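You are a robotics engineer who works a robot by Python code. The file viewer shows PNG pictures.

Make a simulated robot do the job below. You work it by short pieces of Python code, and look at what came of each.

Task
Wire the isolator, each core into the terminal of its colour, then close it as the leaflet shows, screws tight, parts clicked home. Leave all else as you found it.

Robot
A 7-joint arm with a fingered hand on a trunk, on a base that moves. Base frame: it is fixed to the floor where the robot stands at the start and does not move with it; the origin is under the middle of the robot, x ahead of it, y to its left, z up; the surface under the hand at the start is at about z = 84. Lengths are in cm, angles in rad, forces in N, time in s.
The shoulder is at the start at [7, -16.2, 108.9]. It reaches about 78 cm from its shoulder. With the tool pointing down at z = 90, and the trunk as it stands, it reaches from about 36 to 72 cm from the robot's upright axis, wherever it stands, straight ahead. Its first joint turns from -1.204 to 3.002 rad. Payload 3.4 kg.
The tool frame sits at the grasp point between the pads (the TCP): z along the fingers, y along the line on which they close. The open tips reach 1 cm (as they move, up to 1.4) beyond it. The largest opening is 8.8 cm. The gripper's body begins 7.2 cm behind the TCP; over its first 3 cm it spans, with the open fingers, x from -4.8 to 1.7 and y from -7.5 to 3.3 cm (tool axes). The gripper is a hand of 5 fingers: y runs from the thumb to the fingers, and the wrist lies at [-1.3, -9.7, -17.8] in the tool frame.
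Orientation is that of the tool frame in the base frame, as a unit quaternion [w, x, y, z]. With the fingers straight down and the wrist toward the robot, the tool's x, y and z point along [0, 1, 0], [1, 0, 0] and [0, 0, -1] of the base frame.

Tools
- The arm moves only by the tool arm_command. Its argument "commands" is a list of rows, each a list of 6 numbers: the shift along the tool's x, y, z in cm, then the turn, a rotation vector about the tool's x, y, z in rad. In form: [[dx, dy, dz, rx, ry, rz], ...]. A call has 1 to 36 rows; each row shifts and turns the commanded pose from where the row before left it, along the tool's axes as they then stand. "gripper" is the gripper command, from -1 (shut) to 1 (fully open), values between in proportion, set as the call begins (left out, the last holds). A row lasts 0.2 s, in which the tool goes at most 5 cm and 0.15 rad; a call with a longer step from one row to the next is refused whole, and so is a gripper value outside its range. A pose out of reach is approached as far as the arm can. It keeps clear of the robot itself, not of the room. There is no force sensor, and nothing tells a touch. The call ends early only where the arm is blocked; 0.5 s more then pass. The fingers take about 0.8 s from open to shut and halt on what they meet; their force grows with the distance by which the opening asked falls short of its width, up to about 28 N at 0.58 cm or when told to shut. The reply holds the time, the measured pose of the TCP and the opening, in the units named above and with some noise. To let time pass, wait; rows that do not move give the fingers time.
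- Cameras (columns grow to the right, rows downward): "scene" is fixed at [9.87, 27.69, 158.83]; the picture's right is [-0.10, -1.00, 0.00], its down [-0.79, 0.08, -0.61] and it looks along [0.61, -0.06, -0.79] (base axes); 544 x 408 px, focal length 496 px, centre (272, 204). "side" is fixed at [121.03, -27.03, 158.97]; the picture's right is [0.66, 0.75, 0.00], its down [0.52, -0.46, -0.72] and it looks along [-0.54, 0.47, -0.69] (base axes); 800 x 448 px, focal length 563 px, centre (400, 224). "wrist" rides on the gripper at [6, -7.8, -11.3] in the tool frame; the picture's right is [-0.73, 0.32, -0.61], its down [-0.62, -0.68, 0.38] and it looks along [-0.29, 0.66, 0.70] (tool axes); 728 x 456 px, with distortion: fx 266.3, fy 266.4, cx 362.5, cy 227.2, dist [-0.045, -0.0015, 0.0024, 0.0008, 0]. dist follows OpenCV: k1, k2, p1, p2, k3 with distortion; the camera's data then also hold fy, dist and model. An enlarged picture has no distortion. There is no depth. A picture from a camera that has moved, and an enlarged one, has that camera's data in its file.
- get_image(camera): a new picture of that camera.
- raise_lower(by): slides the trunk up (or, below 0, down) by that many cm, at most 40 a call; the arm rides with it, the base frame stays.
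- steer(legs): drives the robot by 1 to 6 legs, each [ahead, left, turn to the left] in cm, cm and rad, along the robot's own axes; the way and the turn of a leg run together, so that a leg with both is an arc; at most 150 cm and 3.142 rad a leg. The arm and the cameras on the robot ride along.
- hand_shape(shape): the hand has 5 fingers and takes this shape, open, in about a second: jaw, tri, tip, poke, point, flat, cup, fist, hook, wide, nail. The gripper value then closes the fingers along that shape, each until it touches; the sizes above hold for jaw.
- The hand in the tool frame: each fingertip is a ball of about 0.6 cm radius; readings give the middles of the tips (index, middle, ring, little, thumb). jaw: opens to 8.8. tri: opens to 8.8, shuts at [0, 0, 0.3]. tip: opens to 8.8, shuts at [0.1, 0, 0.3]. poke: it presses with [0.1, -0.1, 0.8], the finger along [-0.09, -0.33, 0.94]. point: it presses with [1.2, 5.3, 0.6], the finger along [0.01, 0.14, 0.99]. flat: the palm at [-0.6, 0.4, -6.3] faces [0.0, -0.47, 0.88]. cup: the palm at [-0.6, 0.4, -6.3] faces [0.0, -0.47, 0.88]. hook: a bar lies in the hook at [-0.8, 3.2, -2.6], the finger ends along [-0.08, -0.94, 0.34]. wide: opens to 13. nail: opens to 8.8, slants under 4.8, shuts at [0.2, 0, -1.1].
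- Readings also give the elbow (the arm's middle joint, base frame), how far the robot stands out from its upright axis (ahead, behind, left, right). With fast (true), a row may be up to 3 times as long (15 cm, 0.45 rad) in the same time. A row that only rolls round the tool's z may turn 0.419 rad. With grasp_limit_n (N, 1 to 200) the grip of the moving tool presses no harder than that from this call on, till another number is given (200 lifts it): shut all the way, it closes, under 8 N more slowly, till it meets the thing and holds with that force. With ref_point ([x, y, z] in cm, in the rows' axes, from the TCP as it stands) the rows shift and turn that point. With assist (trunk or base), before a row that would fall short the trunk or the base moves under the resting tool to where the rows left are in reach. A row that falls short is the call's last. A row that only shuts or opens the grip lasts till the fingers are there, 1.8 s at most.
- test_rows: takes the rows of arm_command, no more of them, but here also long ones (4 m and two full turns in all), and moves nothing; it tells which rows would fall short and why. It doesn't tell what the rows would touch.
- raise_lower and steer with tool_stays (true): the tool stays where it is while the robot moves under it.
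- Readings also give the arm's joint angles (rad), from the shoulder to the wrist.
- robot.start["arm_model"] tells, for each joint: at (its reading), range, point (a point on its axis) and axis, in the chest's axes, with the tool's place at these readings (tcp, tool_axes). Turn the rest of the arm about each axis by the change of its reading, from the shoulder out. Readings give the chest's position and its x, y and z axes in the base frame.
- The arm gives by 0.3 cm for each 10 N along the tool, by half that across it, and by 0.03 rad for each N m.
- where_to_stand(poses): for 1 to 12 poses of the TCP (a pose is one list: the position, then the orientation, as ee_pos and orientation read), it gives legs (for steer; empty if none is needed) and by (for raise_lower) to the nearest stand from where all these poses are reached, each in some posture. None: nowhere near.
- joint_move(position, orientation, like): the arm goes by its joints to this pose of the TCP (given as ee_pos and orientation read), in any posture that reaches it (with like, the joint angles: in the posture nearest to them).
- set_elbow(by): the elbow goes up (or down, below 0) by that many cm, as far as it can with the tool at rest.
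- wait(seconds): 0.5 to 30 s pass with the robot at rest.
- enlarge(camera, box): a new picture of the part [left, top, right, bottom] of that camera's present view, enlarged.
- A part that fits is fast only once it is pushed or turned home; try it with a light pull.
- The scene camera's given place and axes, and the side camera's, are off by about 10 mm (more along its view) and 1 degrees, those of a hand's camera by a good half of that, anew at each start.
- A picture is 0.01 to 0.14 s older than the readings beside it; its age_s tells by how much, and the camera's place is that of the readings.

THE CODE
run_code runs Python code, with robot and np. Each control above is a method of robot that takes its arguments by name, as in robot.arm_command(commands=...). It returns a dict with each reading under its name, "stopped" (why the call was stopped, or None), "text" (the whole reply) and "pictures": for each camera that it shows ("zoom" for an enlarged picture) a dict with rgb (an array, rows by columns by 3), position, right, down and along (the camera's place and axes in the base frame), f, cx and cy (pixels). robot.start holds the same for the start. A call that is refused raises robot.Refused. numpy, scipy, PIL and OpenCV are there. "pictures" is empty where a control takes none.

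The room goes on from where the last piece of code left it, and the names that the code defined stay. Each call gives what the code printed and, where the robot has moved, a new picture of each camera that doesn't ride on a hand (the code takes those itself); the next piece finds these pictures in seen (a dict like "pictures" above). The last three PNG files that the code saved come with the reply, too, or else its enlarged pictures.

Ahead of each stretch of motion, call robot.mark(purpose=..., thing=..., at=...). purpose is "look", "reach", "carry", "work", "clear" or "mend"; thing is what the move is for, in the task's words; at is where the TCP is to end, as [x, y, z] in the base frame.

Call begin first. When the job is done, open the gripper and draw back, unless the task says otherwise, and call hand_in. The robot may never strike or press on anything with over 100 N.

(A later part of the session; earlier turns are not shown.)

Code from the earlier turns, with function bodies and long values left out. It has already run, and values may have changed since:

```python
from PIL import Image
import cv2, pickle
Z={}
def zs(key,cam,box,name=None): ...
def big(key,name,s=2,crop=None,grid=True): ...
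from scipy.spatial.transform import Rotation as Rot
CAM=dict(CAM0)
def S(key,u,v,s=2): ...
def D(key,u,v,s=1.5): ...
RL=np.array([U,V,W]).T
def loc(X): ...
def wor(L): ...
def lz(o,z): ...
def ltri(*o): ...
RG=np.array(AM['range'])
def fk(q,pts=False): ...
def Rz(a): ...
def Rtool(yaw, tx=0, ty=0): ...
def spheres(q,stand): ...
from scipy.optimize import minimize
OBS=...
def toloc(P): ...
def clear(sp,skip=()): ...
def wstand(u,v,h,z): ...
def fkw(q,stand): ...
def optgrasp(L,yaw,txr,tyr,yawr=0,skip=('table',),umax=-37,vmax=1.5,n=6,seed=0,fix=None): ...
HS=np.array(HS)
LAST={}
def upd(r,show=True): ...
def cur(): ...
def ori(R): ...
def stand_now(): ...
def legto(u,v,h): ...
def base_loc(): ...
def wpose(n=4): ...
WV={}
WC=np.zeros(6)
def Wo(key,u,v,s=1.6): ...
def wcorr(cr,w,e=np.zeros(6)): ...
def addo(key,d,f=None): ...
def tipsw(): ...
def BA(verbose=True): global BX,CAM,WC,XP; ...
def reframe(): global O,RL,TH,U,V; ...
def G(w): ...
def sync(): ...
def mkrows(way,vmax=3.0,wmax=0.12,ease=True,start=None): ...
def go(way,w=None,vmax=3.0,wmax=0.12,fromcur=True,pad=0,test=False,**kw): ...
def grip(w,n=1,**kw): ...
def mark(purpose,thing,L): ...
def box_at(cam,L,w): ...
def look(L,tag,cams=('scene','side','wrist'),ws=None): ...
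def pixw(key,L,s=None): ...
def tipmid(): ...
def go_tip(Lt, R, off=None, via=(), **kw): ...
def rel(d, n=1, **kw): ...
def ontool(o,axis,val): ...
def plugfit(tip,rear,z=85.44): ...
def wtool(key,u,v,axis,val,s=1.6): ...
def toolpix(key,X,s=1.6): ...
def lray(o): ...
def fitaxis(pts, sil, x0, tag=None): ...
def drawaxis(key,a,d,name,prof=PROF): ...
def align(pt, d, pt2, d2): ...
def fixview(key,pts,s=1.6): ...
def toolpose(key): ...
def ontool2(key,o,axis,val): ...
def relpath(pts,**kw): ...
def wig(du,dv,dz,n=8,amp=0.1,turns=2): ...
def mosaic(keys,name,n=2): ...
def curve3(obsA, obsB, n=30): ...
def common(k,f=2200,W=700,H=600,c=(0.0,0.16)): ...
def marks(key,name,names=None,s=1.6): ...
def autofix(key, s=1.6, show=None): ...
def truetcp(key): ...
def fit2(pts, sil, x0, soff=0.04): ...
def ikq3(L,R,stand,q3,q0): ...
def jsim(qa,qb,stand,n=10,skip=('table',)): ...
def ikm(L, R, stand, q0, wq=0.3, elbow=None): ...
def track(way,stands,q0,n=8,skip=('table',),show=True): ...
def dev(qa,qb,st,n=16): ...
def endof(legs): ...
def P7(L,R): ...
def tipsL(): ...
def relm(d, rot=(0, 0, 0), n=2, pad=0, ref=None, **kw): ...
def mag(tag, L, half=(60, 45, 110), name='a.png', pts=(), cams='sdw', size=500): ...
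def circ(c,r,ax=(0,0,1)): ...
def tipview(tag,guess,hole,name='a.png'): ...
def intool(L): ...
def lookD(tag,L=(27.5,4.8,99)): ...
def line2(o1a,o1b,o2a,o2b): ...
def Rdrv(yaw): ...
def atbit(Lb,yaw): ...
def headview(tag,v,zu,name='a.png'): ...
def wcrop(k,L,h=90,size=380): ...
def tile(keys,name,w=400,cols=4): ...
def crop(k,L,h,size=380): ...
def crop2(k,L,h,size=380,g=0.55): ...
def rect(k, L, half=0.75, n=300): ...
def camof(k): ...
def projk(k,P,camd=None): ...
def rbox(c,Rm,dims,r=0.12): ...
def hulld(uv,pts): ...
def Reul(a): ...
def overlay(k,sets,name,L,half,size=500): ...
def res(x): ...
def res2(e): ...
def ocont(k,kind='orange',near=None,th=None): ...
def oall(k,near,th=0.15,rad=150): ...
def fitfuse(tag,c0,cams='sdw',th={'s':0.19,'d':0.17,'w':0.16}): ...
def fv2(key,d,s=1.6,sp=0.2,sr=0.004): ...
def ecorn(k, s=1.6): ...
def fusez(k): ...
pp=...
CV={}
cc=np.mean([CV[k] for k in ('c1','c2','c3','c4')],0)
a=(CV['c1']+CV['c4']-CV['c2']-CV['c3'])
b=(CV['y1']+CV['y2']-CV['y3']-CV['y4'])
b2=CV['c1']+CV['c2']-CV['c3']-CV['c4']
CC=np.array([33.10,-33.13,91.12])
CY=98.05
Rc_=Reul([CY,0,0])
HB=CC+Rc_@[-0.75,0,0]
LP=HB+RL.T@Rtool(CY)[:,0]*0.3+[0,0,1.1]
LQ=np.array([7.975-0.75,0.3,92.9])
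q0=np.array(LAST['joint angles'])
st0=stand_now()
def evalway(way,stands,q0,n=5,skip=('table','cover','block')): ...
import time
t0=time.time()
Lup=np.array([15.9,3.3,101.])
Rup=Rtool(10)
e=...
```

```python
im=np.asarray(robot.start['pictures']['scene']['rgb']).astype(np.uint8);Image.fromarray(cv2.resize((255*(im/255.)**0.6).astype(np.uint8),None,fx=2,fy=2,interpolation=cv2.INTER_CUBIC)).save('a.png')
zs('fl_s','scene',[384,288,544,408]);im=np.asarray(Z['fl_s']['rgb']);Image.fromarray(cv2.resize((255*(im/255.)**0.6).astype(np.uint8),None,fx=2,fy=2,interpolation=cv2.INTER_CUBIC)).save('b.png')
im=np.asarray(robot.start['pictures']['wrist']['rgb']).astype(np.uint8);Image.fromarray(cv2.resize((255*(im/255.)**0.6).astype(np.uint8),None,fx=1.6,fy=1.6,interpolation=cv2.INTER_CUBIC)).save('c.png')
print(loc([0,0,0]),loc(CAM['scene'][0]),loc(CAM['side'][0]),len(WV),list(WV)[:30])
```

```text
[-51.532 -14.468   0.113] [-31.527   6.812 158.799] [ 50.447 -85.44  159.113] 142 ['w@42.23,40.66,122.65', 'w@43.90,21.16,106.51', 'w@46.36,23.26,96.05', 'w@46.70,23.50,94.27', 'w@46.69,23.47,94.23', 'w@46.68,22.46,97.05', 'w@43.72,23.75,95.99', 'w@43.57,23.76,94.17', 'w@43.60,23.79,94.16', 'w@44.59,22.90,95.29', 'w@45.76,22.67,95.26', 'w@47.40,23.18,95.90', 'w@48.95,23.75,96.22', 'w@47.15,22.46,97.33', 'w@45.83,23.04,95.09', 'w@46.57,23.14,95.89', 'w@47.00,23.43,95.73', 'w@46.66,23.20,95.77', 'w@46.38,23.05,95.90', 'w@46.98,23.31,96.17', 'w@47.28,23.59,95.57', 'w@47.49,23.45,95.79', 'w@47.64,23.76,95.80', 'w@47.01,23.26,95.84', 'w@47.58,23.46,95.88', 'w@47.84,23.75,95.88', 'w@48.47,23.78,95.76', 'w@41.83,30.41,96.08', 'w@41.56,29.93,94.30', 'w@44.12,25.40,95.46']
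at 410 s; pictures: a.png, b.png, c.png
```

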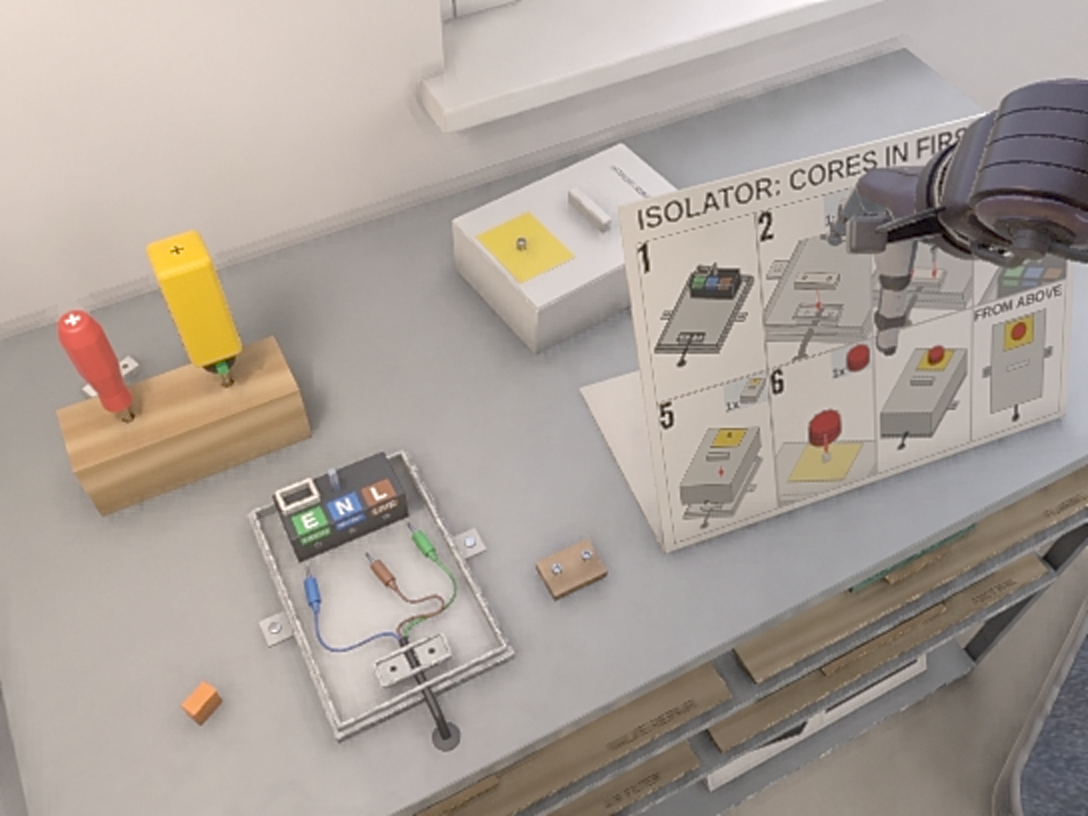

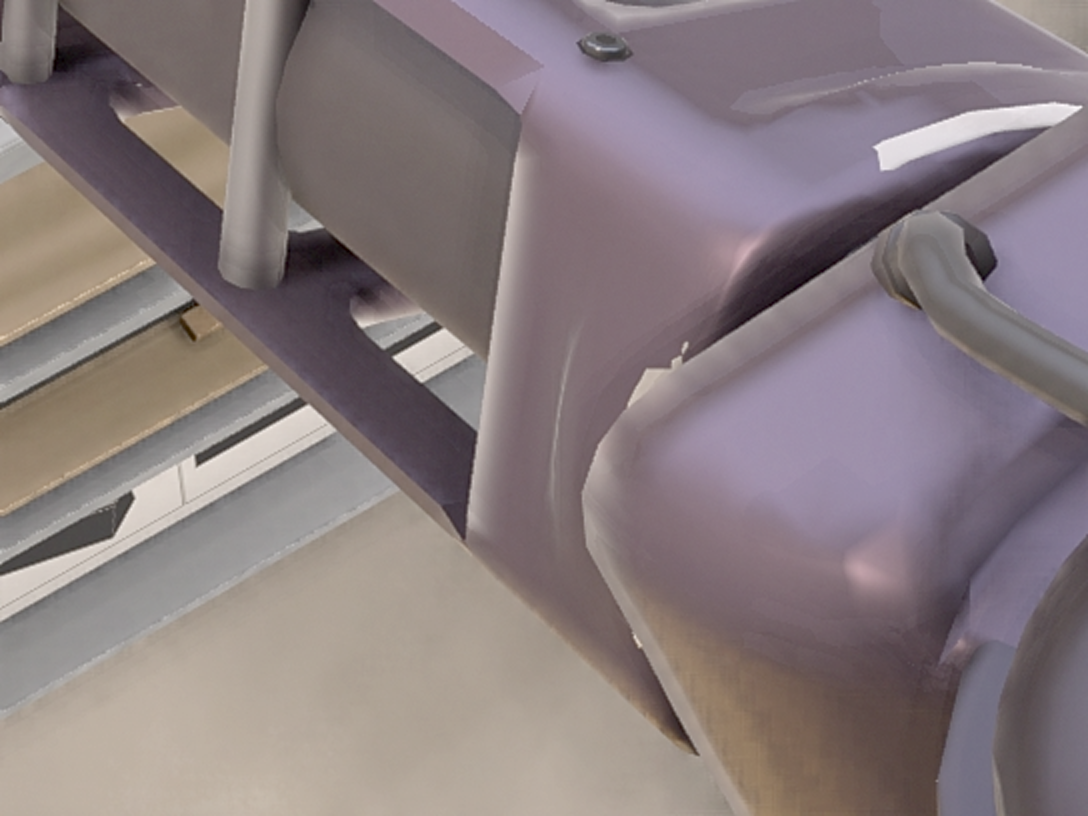

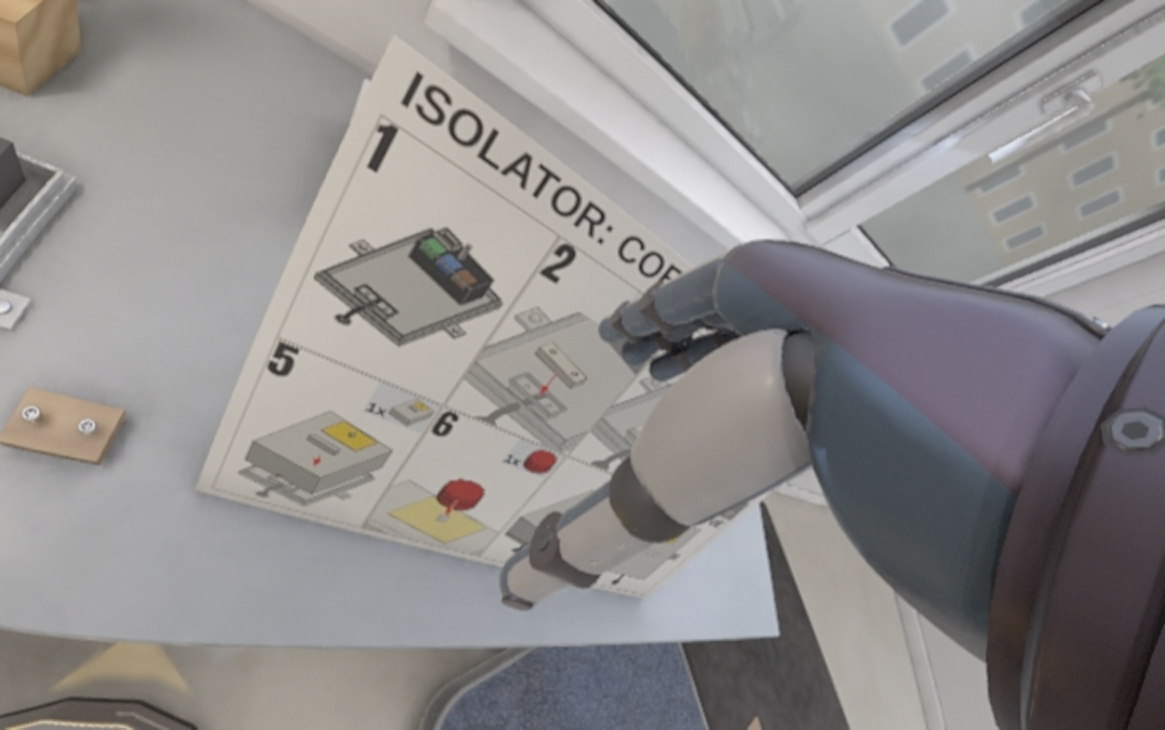

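```python
wp=robot.start['pictures']['wrist'];sp_=robot.start['pictures']['scene'];print({k:v for k,v in wp.items() if k!='rgb'})
def wray(p,u,v):
    K=np.array([[p['f'],0,p['cx']],[0,p.get('fy',p['f']),p['cy']],[0,0,1]]);n=cv2.undistortPoints(np.array([[[u,v]]],float),K,np.array(p['dist'],float))[0,0]
    Rn=np.array([p['right'],p['down'],p['along']]).T;c,Rn=wcorr((np.array(p['position']),Rn),WC);return loc(c),RL.T@Rn@np.r_[n,1]
def sray(u,v):
    c,Rn=CAM['scene'];return loc(c),RL.T@Rn@np.array([(u-272)/sp_['f'],(v-204)/sp_['f'],1])
def atz(r,z): return (r[0]+r[1]*(z-r[0][2])/r[1][2])[:2].round(1)
for z in (0,8,20,45):
    print(z,'wrist',[atz(wray(wp,u/1.6,v/1.6),z) for u,v in ((420,728),(432,700),(460,675),(505,650),(683,645),(707,728))])
    print(z,'scene',[atz(sray(u/2,v/2),z) for u,v in ((995,815),(995,785),(1020,730),(1055,660),(1087,610))])
print('base top',[atz(wray(wp,u/1.6,v/1.6),20) for u,v in ((70,700),(160,708),(198,728))])
```

```text
{'position': array([ 47.07,   6.63, 122.75]), 'right': array([ 0.324, -0.727,  0.606]), 'down': array([-0.682, -0.623, -0.383]), 'along': array([ 0.656, -0.289, -0.697]), 'f': 266.3, 'cx': 362.5, 'cy': 227.2, 'fy': 266.4, 'dist': array([-0.045, -0.002,  0.002,  0.001,  0.   ]), 'model': 'radial', 'age_s': 0.016}
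0 wrist [array([-34.2, -74.1]), array([-28.8, -76.1]), array([-23.8, -82.7]), array([-18.5, -95.1]), array([ -19.2, -169.2]), array([ -45.3, -179.4])]
0 scene [array([-27.3, -78. ]), array([-23.9, -81.3]), array([-19.1, -91.2]), array([ -12.9, -105.3]), array([  -8.6, -117.3])]
8 wrist [array([-32.4, -71. ]), array([-27.3, -72.8]), array([-22.7, -79. ]), array([-17.7, -90.6]), array([ -18.3, -159.8]), array([ -42.7, -169.4])]
8 scene [array([-27.5, -73.8]), array([-24.3, -76.8]), array([-19.8, -86.2]), array([-13.8, -99.6]), array([  -9.8, -111.1])]
20 wrist [array([-29.6, -66.2]), array([-25. , -67.9]), array([-20.9, -73.4]), array([-16.4, -83.8]), array([ -17. , -145.8]), array([ -38.8, -154.3])]
20 scene [array([-27.8, -67.4]), array([-24.8, -70.2]), array([-20.7, -78.8]), array([-15.2, -91.2]), array([ -11.5, -101.7])]
45 wrist [array([-23.7, -56.4]), array([-20.3, -57.7]), array([-17.2, -61.9]), array([-13.8, -69.7]), array([ -14.2, -116.6]), array([ -30.7, -123. ])]
45 scene [array([-28.5, -54. ]), array([-26. , -56.3]), array([-22.7, -63.4]), array([-18.2, -73.5]), array([-15.1, -82.1])]
base top [array([-24.1, -10.9]), array([-24.7, -22.9]), array([-27.4, -28.9])]
at 410 s; pictures: none, as the robot has not moved
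```

```python
t0=time.time()
for txr,tyr in (((-1,1),(-1,1)),((-1,1),(-12,12)),((-8,8),(-15,15))):
    print(txr,tyr);b=optgrasp(LP,CY,txr,tyr,skip=('table','cover'),n=6,fix=[-37,-33,None,None])
print(time.time()-t0)
print(HS)
```

```text
(-1, 1) (-1, 1)
 clr 2.2 q [ 1.46  1.3  -2.49  0.48  0.04  1.28  1.19] stand [-37.  -33.   59.5 122.3] ori [98.  1. -1.] {'leaf': 2.2}
 clr 1.3 q [ 1.19  1.33 -1.85  0.48  2.78 -1.29 -1.84] stand [-37.  -33.   58.8 122.4] ori [98.  1. -1.] {'leaf': 1.3}
(-1, 1) (-12, 12)
 clr 4.0 q [ 0.73  1.33 -1.4   0.67  2.78 -0.96 -2.02] stand [-37.  -33.   57.3 129.4] ori [ 98.   1. -12.] {'leaf': 4.0}
 clr 4.0 q [ 1.17  1.35 -2.49  0.49  0.38  1.19  0.98] stand [-37.  -33.   64.6 126.9] ori [98.  1. -6.] {'leaf': 4.0}
(-8, 8) (-15, 15)
 clr 4.0 q [ 0.3   1.48 -1.04  0.63  2.78 -1.09 -1.91] stand [-37.  -33.   66.4 126.2] ori [98.  6. -6.] {'leaf': 4.0}
 clr 4.0 q [ 1.86  1.64 -2.49  0.84  2.6  -0.99 -1.8 ] stand [-37.  -33.   66.7 124. ] ori [98.  8. -8.] {'leaf': 4.0}
33.06941628456116
[[  0.5    3.    -3.2    1.1 ]
 [  0.8    2.2   -6.3    1.4 ]
 [ -1.     2.6   -2.8    1.1 ]
 [ -2.5    2.4   -3.1    1.1 ]
 [ -3.9    1.8   -3.9    1.  ]
 [ -1.2    2.    -6.3    1.4 ]
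 [ -3.4    1.4   -6.6    1.4 ]
 [ -0.2   -0.3   -7.7    2.1 ]
 [ -0.2   -2.2   -9.4    2.1 ]
 [ -0.2   -3.8  -10.8    2.1 ]
 [ -2.8   -0.3   -7.7    2.1 ]
 [ -2.8   -2.2   -9.4    2.1 ]
 [ -2.8   -3.8  -10.8    2.1 ]
 [  0.    -2.6   -3.2    1.1 ]
 [  0.    -4.2   -6.     1.6 ]
 [  0.    -4.8   -8.5    1.8 ]
 [ -1.26  -5.9  -12.8    3.7 ]
 [ -1.26  -7.6  -15.     3.7 ]
 [ -1.26  -9.7  -17.8    4.3 ]
 [  6.3   -8.7  -12.4    2.  ]
 [  3.5   -8.   -13.5    1.8 ]]
at 410 s; pictures: none, as the robot has not moved
```

```python
def optm(L,yaw,tx,ty,q0,vr=(-34,-15),clr=4.5,skip=('table','cover'),u=-37,hr=(20,90),zr=(100,143),h0=58,z0=129):
    lo=np.r_[RG[:,0],vr[0],hr[0],zr[0],-1];hi=np.r_[RG[:,1],vr[1],hr[1],zr[1],1];sc=np.r_[np.ones(7),10,30,10,1]
    def eq(y):
        x=y*sc;pp,RR=fkw(x[:7],wstand(u,*x[7:10]));return np.r_[(pp-wor(L))/10,Rot.from_matrix(RR@Rtool(yaw,tx,ty).T).as_rotvec()]
    def ine(y):
        x=y*sc;c=clear(spheres(x[:7],wstand(u,*x[7:10])),skip)
        return np.r_[(np.concatenate(list(c.values()))-clr)/10,x[:7]-RG[:,0]-x[10],RG[:,1]-x[:7]-x[10],x[3]-0.3-x[10]]
    s=minimize(lambda y:-y[10],np.r_[q0,max(vr[0],-33),h0,z0,0]/sc,bounds=list(zip(lo/sc,hi/sc)),constraints=[dict(type='eq',fun=eq),dict(type='ineq',fun=ine)],method='SLSQP',options=dict(maxiter=100))
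    x=s.x*sc;st=wstand(u,*x[7:10]);P=fk(x[:7],True)[2]@Rz(st[2]).T+[st[0],st[1],st[3]]
    print((yaw,tx,ty),'ok' if np.abs(eq(s.x)).max()<0.01 else 'BAD','mar %.2f'%x[10],'q',x[:7].round(2),'stand',x[7:10].round(1),'elbow',loc(P[3]).round(0),'wrist',loc(P[5]).round(0));return x
for tx,ty in ((0,-8),(0,-14),(0,-20),(0,-28),(5,-14),(10,-14),(5,-20),(-5,-20)):
    x=optm(LP,CY,tx,ty,[0.73,1.33,-1.4,0.67,2.5,-0.96,-2.02])
```

```text
(98.05, 0, -8) BAD mar -0.00 q [ 0.9   1.35 -1.63  0.69  2.86 -1.   -1.97] stand [-34.   58.3 128.4] elbow [  9. -46. 123.] wrist [ 32. -44. 110.]
(98.05, 0, -14) BAD mar 0.00 q [ 0.81  1.35 -1.53  0.77  2.86 -0.86 -2.06] stand [-34.   56.6 129.7] elbow [  9. -47. 123.] wrist [ 31. -44. 110.]
(98.05, 0, -20) BAD mar -0.00 q [ 0.59  1.33 -1.3   0.87  2.86 -0.68 -2.18] stand [-34.   55.3 132.3] elbow [  8. -49. 125.] wrist [ 29. -44. 110.]
(98.05, 0, -28) BAD mar 0.00 q [ 0.85  1.37 -1.63  1.18  2.86 -0.4  -2.09] stand [-34.   48.5 133.5] elbow [  6. -54. 128.] wrist [ 24. -46. 110.]
(98.05, 5, -14) ok mar 0.28 q [ 0.61  1.3  -1.2   0.73  2.58 -0.84 -1.94] stand [-34.   57.2 131.6] elbow [  8. -47. 123.] wrist [ 31. -42. 111.]
(98.05, 10, -14) ok mar 0.56 q [ 0.55  1.34 -1.05  0.86  2.3  -0.82 -1.73] stand [-34.   57.2 130.3] elbow [  8. -48. 123.] wrist [ 31. -41. 111.]
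(98.05, 5, -20) ok mar 0.23 q [ 0.56  1.31 -1.2   0.85  2.63 -0.67 -2.03] stand [-34.   55.7 132.7] elbow [  8. -48. 124.] wrist [ 29. -43. 110.]
(98.05, -5, -20) BAD mar 0.00 q [ 0.76  1.35 -1.49  0.8   2.86 -0.8  -2.15] stand [-34.   55.2 130.5] elbow [  8. -49. 124.] wrist [ 30. -46. 110.]
at 410 s; pictures: none, as the robot has not moved
```

```python
print('cover, wrist bent the other way')
for tx,ty in ((-3,0),(-3,-8),(-3,-14),(0,-14),(-3,-20)):
    x=optm(LP,CY,tx,ty,[0.8,1.35,-1.5,0.77,-0.28,0.86,1.08])
print('knob')
LK=np.array([39.2,4.2,86.3])
for yaw,tx,ty in ((90,0,-15),(75,0,-15),(75,0,-25),(60,0,-15),(90,0,-30)):
    for q0_ in ([0.9,1.3,-1.4,0.6,1.8,-1.0,-1.3],[0.9,1.3,-1.4,0.6,-1.3,1.0,1.8]):
        x=optm(LK,yaw,tx,ty,q0_,vr=(-34,1),clr=2.5,h0=65,z0=110,zr=(90,143))
```

```text
cover, wrist bent the other way
(98.05, -3, 0) BAD mar 0.00 q [ 1.44  1.3  -2.57  0.57  0.25  1.15  1.03] stand [-34.   60.4 125.5] elbow [ 11. -42. 122.] wrist [ 34. -43. 111.]
(98.05, -3, -8) BAD mar -0.00 q [ 1.38  1.32 -2.57  0.62  0.34  1.1   0.94] stand [-34.   60.1 126.5] elbow [ 10. -43. 123.] wrist [ 33. -44. 110.]
(98.05, -3, -14) ok mar 0.50 q [ 1.14  1.47 -2.06  0.8   0.08  0.91  0.93] stand [-34.   61.2 126.8] elbow [  9. -46. 123.] wrist [ 31. -45. 109.]
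(98.05, 0, -14) ok mar 0.57 q [ 1.21  1.45 -2.    0.87 -0.17  0.84  1.07] stand [-34.   58.3 126.4] elbow [  9. -48. 123.] wrist [ 31. -44. 110.]
(98.05, -3, -20) ok mar 0.65 q [ 0.99  1.55 -1.91  0.95  0.15  0.76  0.78] stand [-34.   62.1 127. ] elbow [  9. -48. 125.] wrist [ 30. -45. 109.]
knob
(90, 0, -15) BAD mar 0.25 q [ 1.7   0.66 -2.31  0.88  2.26 -0.7  -0.89] stand [-20.9  38.9 118.8] elbow [  9. -26. 120.] wrist [ 29. -12. 111.]
(90, 0, -15) BAD mar 0.42 q [ 1.58  0.76 -2.15  0.88 -1.01  0.69  2.26] stand [-22.5  43.5 122.1] elbow [ 10. -27. 121.] wrist [ 29. -12. 111.]
(75, 0, -15) BAD mar 0.25 q [ 1.75  0.64 -2.32  0.97  2.08 -0.71 -0.5 ] stand [-22.2  38.6 117.5] elbow [  9. -27. 120.] wrist [ 27. -11. 111.]
(75, 0, -15) BAD mar 0.36 q [ 1.7   0.73 -2.21  1.01 -1.17  0.71  2.65] stand [-20.8  39.5 118.6] elbow [ 10. -28. 120.] wrist [ 28. -11. 111.]
(75, 0, -25) BAD mar 0.04 q [ 1.88  0.53 -2.52  1.24  2.07 -0.52 -0.36] stand [-19.5  30.9 115.6] elbow [  8. -28. 122.] wrist [ 23. -12. 109.]
(75, 0, -25) BAD mar 0.14 q [ 1.82  0.66 -2.43  1.26 -1.24  0.54  2.84] stand [-19.1  33.6 117.2] elbow [  8. -29. 122.] wrist [ 23. -12. 109.]
(60, 0, -15) BAD mar 0.33 q [ 1.73  0.82 -2.24  1.09  1.75 -0.75 -0.07] stand [-22.4  45.  118.7] elbow [ 10. -28. 121.] wrist [ 27. -10. 111.]
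(60, 0, -15) BAD mar 0.07 q [ 1.86  0.64 -2.5   1.02 -1.05  0.7   2.93] stand [-23.6  42.2 114.9] elbow [  9. -27. 120.] wrist [ 27. -10. 110.]
(90, 0, -30) BAD mar 0.16 q [ 1.64  1.24 -2.4   1.61  1.22 -0.25  0.02] stand [-17.9  52.6 128.1] elbow [ 10. -30. 127.] wrist [ 18. -13. 109.]
(90, 0, -30) BAD mar 0.16 q [ 1.79  0.75 -2.4   1.52 -1.21  0.37  2.57] stand [-13.1  27.3 120.2] elbow [  7. -31. 123.] wrist [ 19. -13. 108.]
at 410 s; pictures: none, as the robot has not moved
```

```python
t0=time.time()
print(OBS['leaf'][0],OBS['leaf'][1])
for txr,tyr in (((-3,3),(-25,10)),((-15,15),(-35,10))):
    print(txr,tyr);b=optgrasp(LK,80,txr,tyr,yawr=45,skip=('table','cover','block'),n=10,fix=[-37,None,None,None],seed=1)
    for bb in b[2:5]: print('   clr %.1f'%bb[0],bb[1][:7].round(2),bb[1][7:14].round(0))
print(time.time()-t0)
```

```text
[  4.6   -44.762  97.586] [np.float64(21.05264917415383), np.float64(15.040445214487503), 0.3]
(-3, 3) (-25, 10)
 clr 4.2 q [ 1.56  0.87 -1.18  0.35 -1.3   1.33  1.72] stand [-37.    1.3  41.2 100.2] ori [ 85.  -3. -12.] {}
 clr 4.0 q [ 1.46  1.32 -1.29  0.35 -1.11  1.32  1.9 ] stand [-37.   -6.1  66.8 103.6] ori [77. -2. -2.] {'yellow': 4.0}
   clr 4.0 [ 0.75  1.41 -0.34  0.35  1.78 -1.33 -1.28] [-37.  -7.  74. 106.  77.  -3.  -2.]
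   clr 4.0 [ 1.1   1.24 -0.68  0.35  1.77 -1.33 -1.35] [-37.   1.  60. 108.  77.  -3.  -3.]
   clr 4.0 [ 2.53  1.59 -2.49  0.37  2.19 -1.33 -1.38] [-37.  -1.  73. 104.  77.  -3.  -4.]
(-15, 15) (-35, 10)
 clr 4.0 q [ 0.01  1.57 -0.02  0.35 -0.91  1.3   1.83] stand [-37.   -6.3  77.5 103.4] ori [76. -3. -2.] {'yellow': 4.0}
 clr 4.0 q [ 1.82  1.33 -2.28  0.35  2.7  -1.22 -1.34] stand [-37.   -6.6  68.3 104.3] ori [77. -2. -2.] {'yellow': 4.0}
   clr 4.0 [ 1.65  0.9   2.19  0.35 -1.53 -1.33 -1.61] [-37.  -7.  61. 106.  77.  -3.  -2.]
   clr 4.0 [ 0.79  1.24  0.24  0.35  1.15 -1.33 -1.22] [-37. -13.  76. 108.  75.  -4.  -2.]
   clr 4.0 [ 2.39  1.51 -2.48  0.35 -0.82  1.32  1.85] [-37.  -6.  75. 102.  77.  -3.  -2.]
58.64593839645386
at 410 s; pictures: none, as the robot has not moved
```

```python
OBS['box']=([7.975,0,88.8],[10.85,7.3,4.5],None)
for yaw,tx,ty in ((85,0,-12),(85,5,-15),(85,0,-22),(95,0,-22),(75,5,-10),(95,0,-32)):
    for q0_ in ([1.56,0.9,-1.18,0.4,-1.3,1.2,1.72],[1.1,1.1,-0.68,0.4,1.77,-1.2,-1.35]):
        x=optm(LK,yaw,tx,ty,q0_,vr=(-1,1.0),clr=3.0,h0=48,z0=104,zr=(90,143),skip=('table','cover','block'))
del OBS['box']
```

```text
(85, 0, -12) BAD mar 0.12 q [ 1.53  0.91 -1.14  0.42 -1.32  1.19  1.72] stand [ -0.9  48.1 104.7] elbow [ 11.  -6. 105.] wrist [ 36.  -0. 108.]
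(85, 0, -12) ok mar 0.38 q [ 1.85  1.4  -2.18  0.68  2.48 -1.03 -1.47] stand [ -1.   61.1 107. ] elbow [ 10. -10. 108.] wrist [ 36.  -5. 104.]
(85, 5, -15) ok mar 0.47 q [ 1.66  1.56 -1.98  0.77 -0.83  0.95  1.7 ] stand [ -1.   67.4 110.3] elbow [ 10. -10. 110.] wrist [ 35.  -4. 105.]
(85, 5, -15) ok mar 0.48 q [-0.67  1.62  0.29  0.78  2.38 -0.93 -1.45] stand [ -1.   66.6 109.5] elbow [ 10. -10. 110.] wrist [ 35.  -4. 105.]
(85, 0, -22) BAD mar 0.53 q [ 0.17  1.23  0.01  0.86 -1.48  0.88  1.65] stand [  1.   59.6 125.7] elbow [  8. -12. 116.] wrist [ 33.  -5. 113.]
(85, 0, -22) BAD mar 0.54 q [ 0.79  1.28 -0.86  0.84  2.06 -0.87 -1.33] stand [ -0.1  50.5 112. ] elbow [  8. -17. 106.] wrist [ 33. -10. 101.]
(95, 0, -22) BAD mar 0.12 q [ 1.52  0.91 -1.08  0.42 -1.38  1.2   1.73] stand [ -1.   48.2 104.6] elbow [ 11.  -6. 105.] wrist [ 36.  -1. 108.]
(95, 0, -22) BAD mar 0.37 q [ 0.8   1.21 -0.67  0.74  1.93 -1.04 -1.43] stand [ -0.9  50.9 110.5] elbow [  8. -15. 103.] wrist [ 34. -10. 100.]
(75, 5, -10) BAD mar 0.46 q [ 1.49  1.48 -1.63  0.76 -0.83  0.96  1.7 ] stand [ -1.   65.3 109.6] elbow [ 11.  -9. 109.] wrist [ 36.  -1. 107.]
(75, 5, -10) BAD mar 0.44 q [ 0.65  1.44 -0.77  0.74  2.04 -0.97 -1.17] stand [ -1.   63.4 111.7] elbow [ 10. -11. 108.] wrist [ 35.  -4. 104.]
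(95, 0, -32) BAD mar 0.12 q [ 1.54  0.91 -1.17  0.42 -1.3   1.19  1.72] stand [ -0.9  48.1 104.5] elbow [ 11.  -6. 105.] wrist [ 36.  -0. 108.]
(95, 0, -32) BAD mar 0.49 q [ 0.89  1.09 -0.76  0.79  1.93 -0.92 -1.41] stand [  0.6  43.2 111.3] elbow [  7. -16. 103.] wrist [ 32. -10. 100.]
at 410 s; pictures: none, as the robot has not moved
```

```python
q0=np.array(LAST['joint angles']);st0=stand_now();L0=loc(cur()[0]);R0=cur()[1]
Lup=np.array([16.5,2.0,108.]);Rup=Rtool(8,-38,0)
qU=track([(L0,R0),(L0+[0,0,3.5],R0),(Lup,Rup)],st0,q0,skip=('table','block'))
stC=(-37,-33.5,61,st0[3])
leg=legto(*stC[:3]);print(leg)
# riding along
x,y,th=LAST['robot x, y, heading']
for t in np.linspace(0,1,6):
    a,l,d=np.array(leg)*t
    Vm=np.array([[np.sin(d),-(1-np.cos(d))],[1-np.cos(d),np.sin(d)]])/d if d>1e-6 else np.eye(2)
    b=np.array([x,y])+Rz(th)[:2,:2]@Vm@[a,l];st=(b[0],b[1],th+d,st0[3])
    print(loc([b[0],b[1],0])[:2].round(1),loc(fkw(qU,st)[0]).round(1),{k:round(float(v.min()),1) for k,v in clear(spheres(qU,st),('table',)).items() if v.min()<9})
```

```text
   [16.   3.3 94.4] q [ 0.88  0.6  -1.    1.41  0.35 -1.26  1.16] err 0.00 elbow [-10. -20. 112.] {}
   [ 16.5   2.  108. ] q [ 0.84  0.82 -0.99  1.87 -0.12 -1.22  1.33] err 0.00 elbow [-11. -26. 114.] {}
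[-11.850682630015577, -31.045901150840578, 0.6313354317941471]
[-49.3  -3.2] [ 16.4   1.9 108. ] {}
[-48.4  -9.8] [ 16.1   3.6 108. ] {}
[-46.7 -16.2] [ 15.6   5.2 108. ] {}
[-44.2 -22.4] [ 14.9   6.7 108. ] {'leaf': 8.1}
[-40.9 -28.2] [ 14.    8.1 108. ] {'leaf': 4.8}
[-37.  -33.5] [ 12.9   9.4 108. ] {'leaf': 1.5}
at 410 s; pictures: none, as the robot has not moved
```

```python
stCw=wstand(*stC)
RP=Rtool(CY,-2,-14)
qP,e,P=ikm(LP,RP,stCw,[1.14,1.47,-2.06,0.8,0.08,0.91,0.93]);print('pick',qP.round(2),e,{k:round(float(v.min()),1) for k,v in clear(spheres(qP,stCw),('table','cover')).items() if v.min()<9})
qPre,e,P=ikm(LP+[0,0,7],RP,stCw,qP);print('pre',qPre.round(2),e,{k:round(float(v.min()),1) for k,v in clear(spheres(qPre,stCw),('table','cover')).items() if v.min()<9})
for Lup,Rup in ((np.array([16,2.0,114.]),Rtool(8,-45,0)),(np.array([16,2.0,118.]),Rtool(15,-55,0)),(np.array([13,3.0,114.]),Rtool(25,-45,0))):
    qU=track([(L0,R0),(L0+[0,0,3.5],R0),(Lup,Rup)],st0,q0,skip=('table','block'))
    print('end of ride',{k:round(float(v.min()),1) for k,v in clear(spheres(qU,stCw),('table',)).items() if v.min()<9},dev(qU,qPre,stCw))
    jsim(qU,qPre,stCw)
```

```text
pick [ 1.1   1.44 -2.07  0.77  0.11  0.91  0.9 ] 1.28306379460588e-05 {'leaf': 4.8}
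pre [ 1.23  1.63 -1.81  0.98 -0.39  0.92  1.23] 6.939407094538605e-05 {'leaf': 8.5}
   [16.   3.3 94.4] q [ 0.88  0.6  -1.    1.41  0.35 -1.26  1.16] err 0.00 elbow [-10. -20. 112.] {}
   [ 16.   2. 114.] q [ 0.89  0.85 -0.97  1.97 -0.17 -1.29  1.31] err 0.00 elbow [-10. -27. 115.] {}
end of ride {'leaf': 1.7} [11.4  0.  48. ]
  0.0 tcp [ 13.   9. 114.] zdir [ 0.5  0.5 -0.7] elb [  8. -30. 115.] {'leaf': 1.7}
  0.1 tcp [ 15.   9. 113.] zdir [ 0.5  0.5 -0.7] elb [  9. -31. 117.] {'leaf': 2.1}
  0.2 tcp [ 19.   9. 111.] zdir [ 0.5  0.5 -0.7] elb [ 10. -33. 118.] {'leaf': 2.9}
  0.3 tcp [ 22.   7. 109.] zdir [ 0.6  0.5 -0.7] elb [ 10. -35. 120.] {'leaf': 3.1}
  0.4 tcp [ 25.   4. 107.] zdir [ 0.5  0.5 -0.7] elb [ 11. -37. 121.] {'leaf': 2.3, 'yellow': 2.7}
  0.5 tcp [ 28.   0. 105.] zdir [ 0.5  0.4 -0.7] elb [ 11. -39. 122.] {'leaf': 2.1, 'yellow': 1.0}
  0.6 tcp [ 31.  -5. 103.] zdir [ 0.5  0.4 -0.8] elb [ 11. -41. 123.] {'leaf': 3.6, 'yellow': 4.7}
  0.7 tcp [ 33. -11. 101.] zdir [ 0.5  0.3 -0.8] elb [ 10. -43. 125.] {'leaf': 5.3}
  0.8 tcp [ 34. -18. 100.] zdir [ 0.4  0.2 -0.9] elb [ 10. -45. 125.] {}
  0.9 tcp [ 34. -26.  99.] zdir [ 0.3  0.1 -0.9] elb [  9. -48. 126.] {}
  1.0 tcp [ 33. -34.  99.] zdir [ 0.2  0.1 -1. ] elb [  8. -50. 127.] {}
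   [16.   3.3 94.4] q [ 0.88  0.6  -1.    1.41  0.35 -1.26  1.16] err 0.00 elbow [-10. -20. 112.] {}
   [ 16.   2. 118.] q [ 0.85  0.92 -0.92  2.02 -0.29 -1.1   1.35] err 0.00 elbow [-11. -29. 116.] {}
end of ride {'leaf': 1.5} [11.3  0.  55. ]
  0.0 tcp [ 13.   9. 118.] zdir [ 0.5  0.6 -0.6] elb [  9. -32. 116.] {'leaf': 1.5}
  0.1 tcp [ 15.   9. 116.] zdir [ 0.5  0.6 -0.6] elb [  9. -33. 117.] {'leaf': 2.2}
  0.2 tcp [ 18.   9. 113.] zdir [ 0.5  0.6 -0.6] elb [ 10. -35. 119.] {'leaf': 3.2}
  0.3 tcp [ 21.   7. 111.] zdir [ 0.5  0.6 -0.6] elb [ 10. -37. 120.] {'leaf': 3.1}
  0.4 tcp [ 24.   4. 108.] zdir [ 0.5  0.5 -0.7] elb [ 11. -38. 121.] {'leaf': 2.3, 'yellow': 3.9}
  0.5 tcp [ 27.  -0. 106.] zdir [ 0.5  0.5 -0.7] elb [ 11. -40. 123.] {'leaf': 2.5, 'yellow': 2.1}
  0.6 tcp [ 30.  -5. 103.] zdir [ 0.5  0.4 -0.8] elb [ 10. -42. 124.] {'leaf': 4.0, 'yellow': 5.5}
  0.7 tcp [ 32. -12. 101.] zdir [ 0.4  0.3 -0.8] elb [ 10. -44. 125.] {'leaf': 5.6}
  0.8 tcp [ 33. -19. 100.] zdir [ 0.4  0.2 -0.9] elb [  9. -46. 126.] {}
  0.9 tcp [ 34. -26.  99.] zdir [ 0.3  0.1 -0.9] elb [  9. -48. 126.] {}
  1.0 tcp [ 33. -34.  99.] zdir [ 0.2  0.1 -1. ] elb [  8. -50. 127.] {}
   [16.   3.3 94.4] q [ 0.88  0.6  -1.    1.41  0.35 -1.26  1.16] err 0.00 elbow [-10. -20. 112.] {}
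   [ 13.   3. 114.] q [ 0.8   0.99 -0.9   2.08 -0.05 -0.96  1.25] err 0.00 elbow [-12. -31. 116.] {}
end of ride {'leaf': 1.4} [10.5  0.  45.5]
  0.0 tcp [ 10.   8. 114.] zdir [ 0.3  0.6 -0.7] elb [  9. -34. 116.] {'leaf': 1.4}
  0.1 tcp [ 12.   8. 112.] zdir [ 0.4  0.6 -0.7] elb [ 10. -35. 118.] {'leaf': 2.3}
  0.2 tcp [ 16.   7. 111.] zdir [ 0.4  0.6 -0.7] elb [ 10. -37. 119.] {'leaf': 3.4}
  0.3 tcp [ 19.   6. 109.] zdir [ 0.4  0.6 -0.7] elb [ 10. -38. 120.] {'leaf': 3.0}
  0.4 tcp [ 22.   3. 107.] zdir [ 0.4  0.5 -0.7] elb [ 10. -40. 122.] {'leaf': 2.0, 'yellow': 4.2}
  0.5 tcp [ 26.  -1. 105.] zdir [ 0.4  0.5 -0.8] elb [ 10. -41. 123.] {'leaf': 2.2, 'yellow': 2.7}
  0.6 tcp [ 28.  -6. 103.] zdir [ 0.4  0.4 -0.8] elb [ 10. -43. 124.] {'leaf': 4.0}
  0.7 tcp [ 31. -12. 101.] zdir [ 0.4  0.3 -0.9] elb [ 10. -44. 125.] {'leaf': 5.6}
  0.8 tcp [ 33. -19. 100.] zdir [ 0.4  0.3 -0.9] elb [  9. -46. 126.] {}
  0.9 tcp [ 33. -26. 100.] zdir [ 0.3  0.2 -0.9] elb [  9. -48. 126.] {}
  1.0 tcp [ 33. -34.  99.] zdir [ 0.2  0.1 -1. ] elb [  8. -50. 127.] {}
at 410 s; pictures: none, as the robot has not moved
```

```python
stH=wstand(stC[0],stC[1],stC[2],stC[3]+10)
qPre,e,P=ikm(LP+[0,0,5],RP,stCw,qP);print('pre',qPre.round(2),e)
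for Lup,Rup in ((np.array([12,3.0,108.]),Rtool(25,-30,0)),(np.array([11,1.0,106.]),Rtool(35,-25,0))):
    qU=track([(L0,R0),(L0+[0,0,3.5],R0),(Lup,Rup)],st0,q0,skip=('table','block'))
    print('end of ride',{k:round(float(v.min()),1) for k,v in clear(spheres(qU,stH),('table',)).items() if v.min()<12},dev(qU,qPre,stH))
    jsim(qU,qPre,stH)
```

```text
pre [ 1.24  1.59 -1.92  0.94 -0.27  0.9   1.14] 6.915609169165481e-05
   [16.   3.3 94.4] q [ 0.88  0.6  -1.    1.41  0.35 -1.26  1.16] err 0.00 elbow [-10. -20. 112.] {}
   [ 12.   3. 108.] q [ 0.83  0.96 -0.95  2.01  0.2  -1.03  1.12] err 0.00 elbow [-12. -30. 116.] {}
end of ride {'leaf': 10.4} [10.9  0.  35.6]
  0.0 tcp [  9.   8. 118.] zdir [ 0.2  0.4 -0.9] elb [  9. -33. 126.] {}
  0.1 tcp [ 12.   8. 117.] zdir [ 0.3  0.5 -0.8] elb [ 10. -34. 127.] {}
  0.2 tcp [ 16.   7. 116.] zdir [ 0.3  0.5 -0.8] elb [ 10. -36. 129.] {}
  0.3 tcp [ 19.   5. 114.] zdir [ 0.4  0.5 -0.8] elb [ 10. -37. 130.] {}
  0.4 tcp [ 23.   2. 113.] zdir [ 0.4  0.4 -0.8] elb [ 10. -39. 131.] {}
  0.5 tcp [ 26.  -2. 111.] zdir [ 0.4  0.4 -0.8] elb [ 11. -40. 132.] {}
  0.6 tcp [ 29.  -7. 110.] zdir [ 0.4  0.4 -0.8] elb [ 10. -42. 133.] {}
  0.7 tcp [ 31. -12. 109.] zdir [ 0.4  0.3 -0.9] elb [ 10. -43. 134.] {}
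  0.8 tcp [ 33. -19. 108.] zdir [ 0.4  0.2 -0.9] elb [ 10. -45. 135.] {}
  0.9 tcp [ 33. -26. 107.] zdir [ 0.3  0.2 -0.9] elb [  9. -47. 136.] {}
  1.0 tcp [ 33. -34. 107.] zdir [ 0.2  0.1 -1. ] elb [  8. -49. 136.] {}
   [16.   3.3 94.4] q [ 0.88  0.6  -1.    1.41  0.35 -1.26  1.16] err 0.00 elbow [-10. -20. 112.] {}
   [ 11.   1. 106.] q [ 0.81  1.08 -0.97  1.98  0.45 -0.8   0.93] err 0.00 elbow [-13. -33. 118.] {}
end of ride {'leaf': 11.9} [10.3  0.  33.8]
  0.0 tcp [  9.   5. 116.] zdir [ 0.1  0.4 -0.9] elb [ 10. -36. 128.] {}
  0.1 tcp [ 13.   5. 115.] zdir [ 0.2  0.4 -0.9] elb [ 10. -37. 129.] {}
  0.2 tcp [ 17.   4. 114.] zdir [ 0.3  0.4 -0.9] elb [ 10. -38. 130.] {}
  0.3 tcp [ 20.   2. 114.] zdir [ 0.3  0.5 -0.8] elb [ 10. -39. 131.] {}
  0.4 tcp [ 24.  -1. 113.] zdir [ 0.3  0.4 -0.8] elb [ 10. -41. 132.] {}
  0.5 tcp [ 27.  -4. 112.] zdir [ 0.4  0.4 -0.8] elb [ 10. -42. 133.] {}
  0.6 tcp [ 29.  -9. 111.] zdir [ 0.4  0.4 -0.8] elb [ 10. -43. 134.] {'leaf': 5.9}
  0.7 tcp [ 31. -14. 110.] zdir [ 0.4  0.3 -0.9] elb [ 10. -44. 135.] {}
  0.8 tcp [ 33. -20. 109.] zdir [ 0.3  0.3 -0.9] elb [  9. -46. 135.] {}
  0.9 tcp [ 33. -27. 108.] zdir [ 0.3  0.2 -0.9] elb [  9. -47. 136.] {}
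  1.0 tcp [ 33. -34. 107.] zdir [ 0.2  0.1 -1. ] elb [  8. -49. 136.] {}
at 410 s; pictures: none, as the robot has not moved
```

```python
Lup,Rup=np.array([11.5,2.0,107.]),Rtool(30,-27,0)
mark('clear','fuse',L0+[0,0,4])
grip(3.3,n=1,grasp_limit_n=200)
mark('reach','cover',LP)
go([(L0+[0,0,3.5],R0,1.6),(Lup,Rup)],vmax=3.2,wmax=0.13)
upd(robot.raise_lower(by=10))
print(LAST['chest position'])
look((10,0,87),'in1',ws={'scene':150,'side':160,'wrist':300})
```

```text
t 411.1 stop None L [16.055  3.311 90.973] ori [ 0.4 -4.8 -0.2] grip 3.09 q [ 0.85  0.57 -1.02  1.32  0.3  -1.18  1.18] elb [-10. -19. 111.]
tips [[18.38, 3.81, 90.77], [13.7, 3.3, 90.47]] [0.48, 2.3, 0.4] [0.01, -2.39, 0.3]
t 414.2 stop None L [ 11.571   2.01  107.063] ori [ 29.9 -27.1   0.4] grip 3.13 q [ 0.82  1.01 -0.94  2.    0.34 -0.92  1.01] elb [-13. -31. 116.]
t 416.1 stop None L [ 11.691   1.961 116.873] ori [ 29.9 -26.9   0.4] grip 3.13 q [ 0.84  1.02 -0.97  2.    0.34 -0.92  1.03] elb [-12. -32. 127.]
[-2.01, 11.11, 137.6]
at 416 s; pictures: scene, side, a.png, b.png, c.png
```

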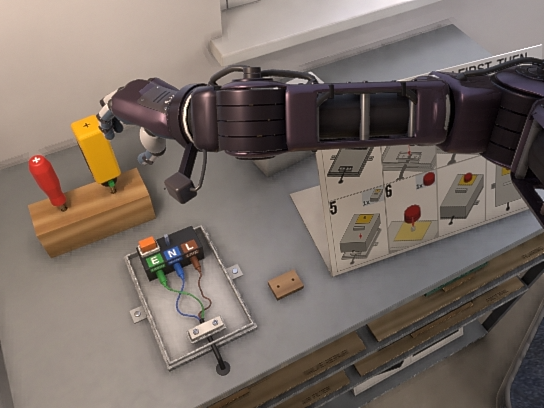

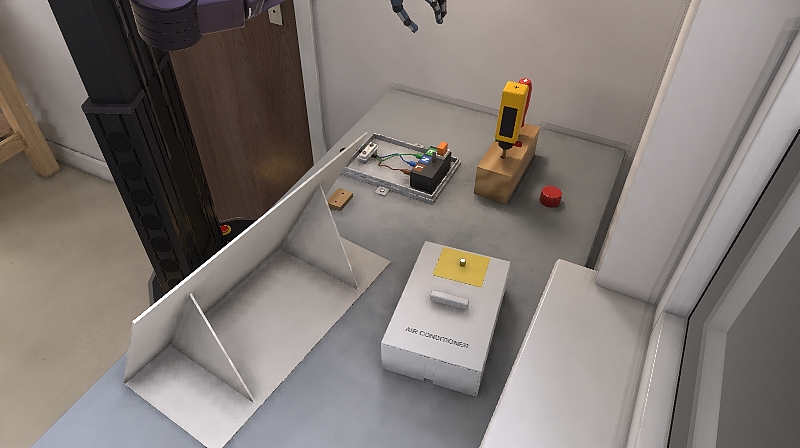

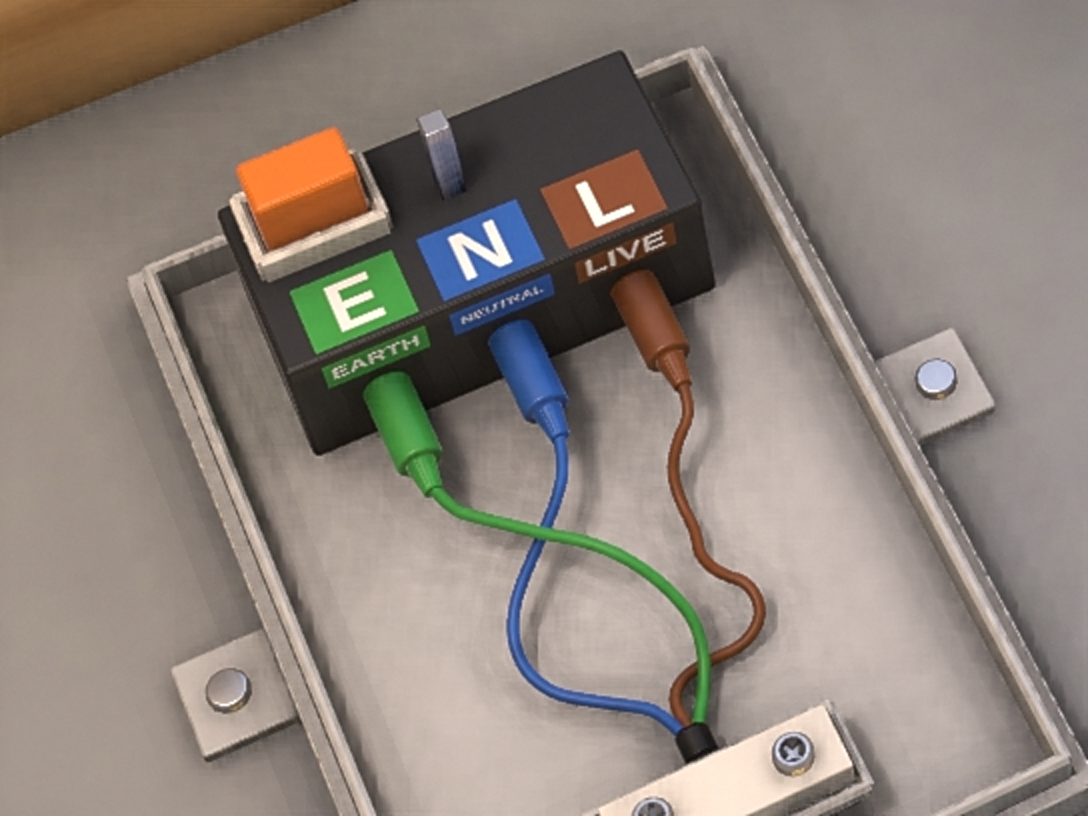

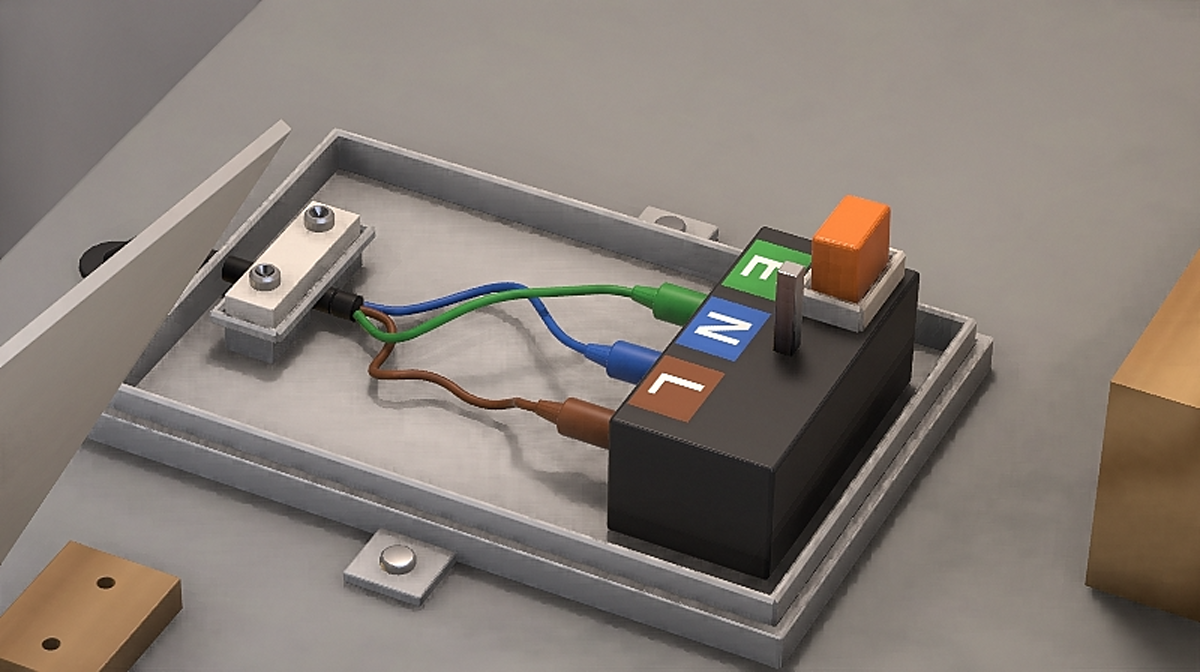

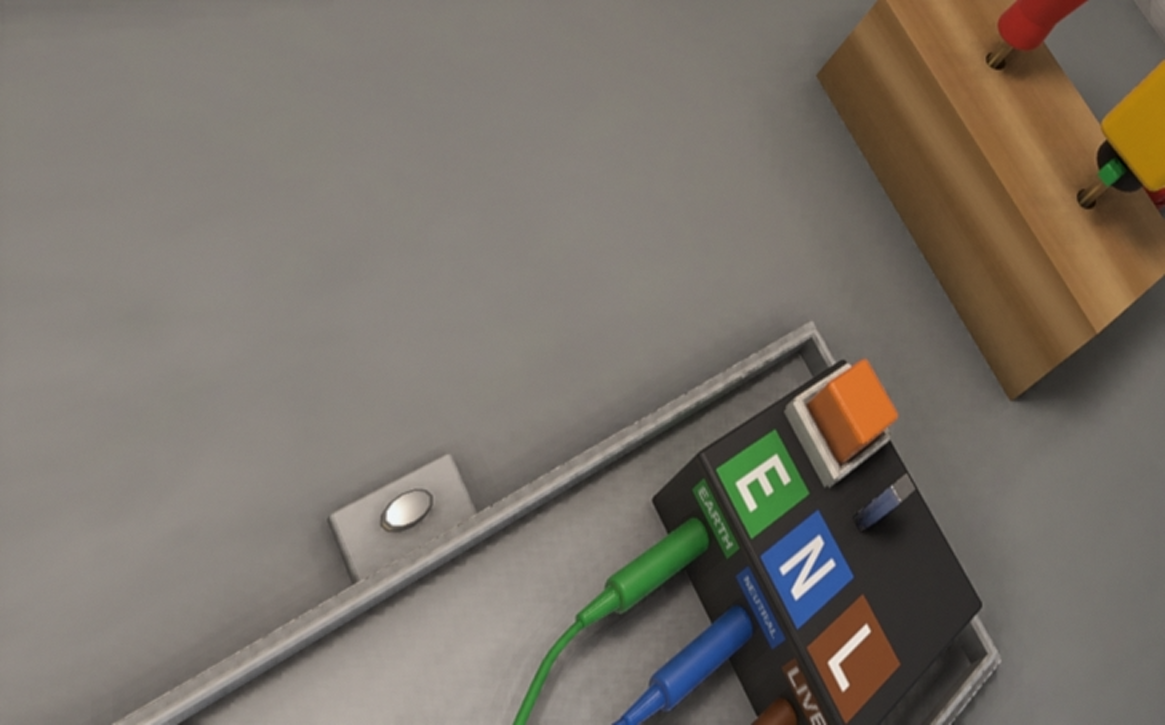

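```python
zs('rimS','scene',[150,290,270,380]);big('rimS','a.png',2)
print('rim',ltri(S('in1_s',147,264),D('in1_d',976,321)),ltri(S('in1_s',701,47),D('in1_d',776,597)),lz(D('in1_d',335,128),86.15),lz(S('in1_s',1079,757),86.15))
print('plate',ltri(S('in1_s',129,276),D('in1_d',993,340)),lz(D('in1_d',781,638),84.92))
C={k:ocont(k,near=np.array([16,3.08,90.5]),th=0.2) for k in ('in1_s','in1_d')}
print('fuse top',ltri(S('in1_s',236,170),D('in1_d',851,195)) , ltri(S('in1_s',356,177),D('in1_d',812,238)),ltri(S('in1_s',336,127),D('in1_d',856,250)))
leg=legto(*stC[:3]);print(leg,endof([leg]))
upd(robot.steer(legs=[leg]));print(base_loc(),LAST['chest position'])
```

```text
rim (array([18.458,  6.803, 86.13 ]), np.float64(0.013)) (array([18.354, -7.045, 86.262]), np.float64(0.137)) [-2.385  6.837 86.15 ] [-2.51  -7.114 86.15 ]
plate (array([18.882,  7.268, 85.298]), np.float64(0.007)) [18.646 -6.921 84.92 ]
fuse top (array([15.787,  4.094, 91.57 ]), np.float64(0.376)) (array([15.191,  2.006, 91.026]), np.float64(0.03)) (array([16.549,  1.943, 91.138]), np.float64(0.002))
[-11.850682630015577, -31.045901150840578, 0.6313354317941471] (array([-37. , -33.5]), np.float64(61.0))
t 418.8 stop None L [  8.819   7.227 116.943] ori [ 66.2 -27.1   0.4] grip 3.13 q [ 0.84  1.02 -0.97  2.    0.34 -0.92  1.03] elb [  9. -34. 127.]
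(array([-37.107, -32.866]), np.float64(60.80889383534163)) [20.57, -11.59, 137.62]
at 419 s; pictures: scene, side, a.png
```

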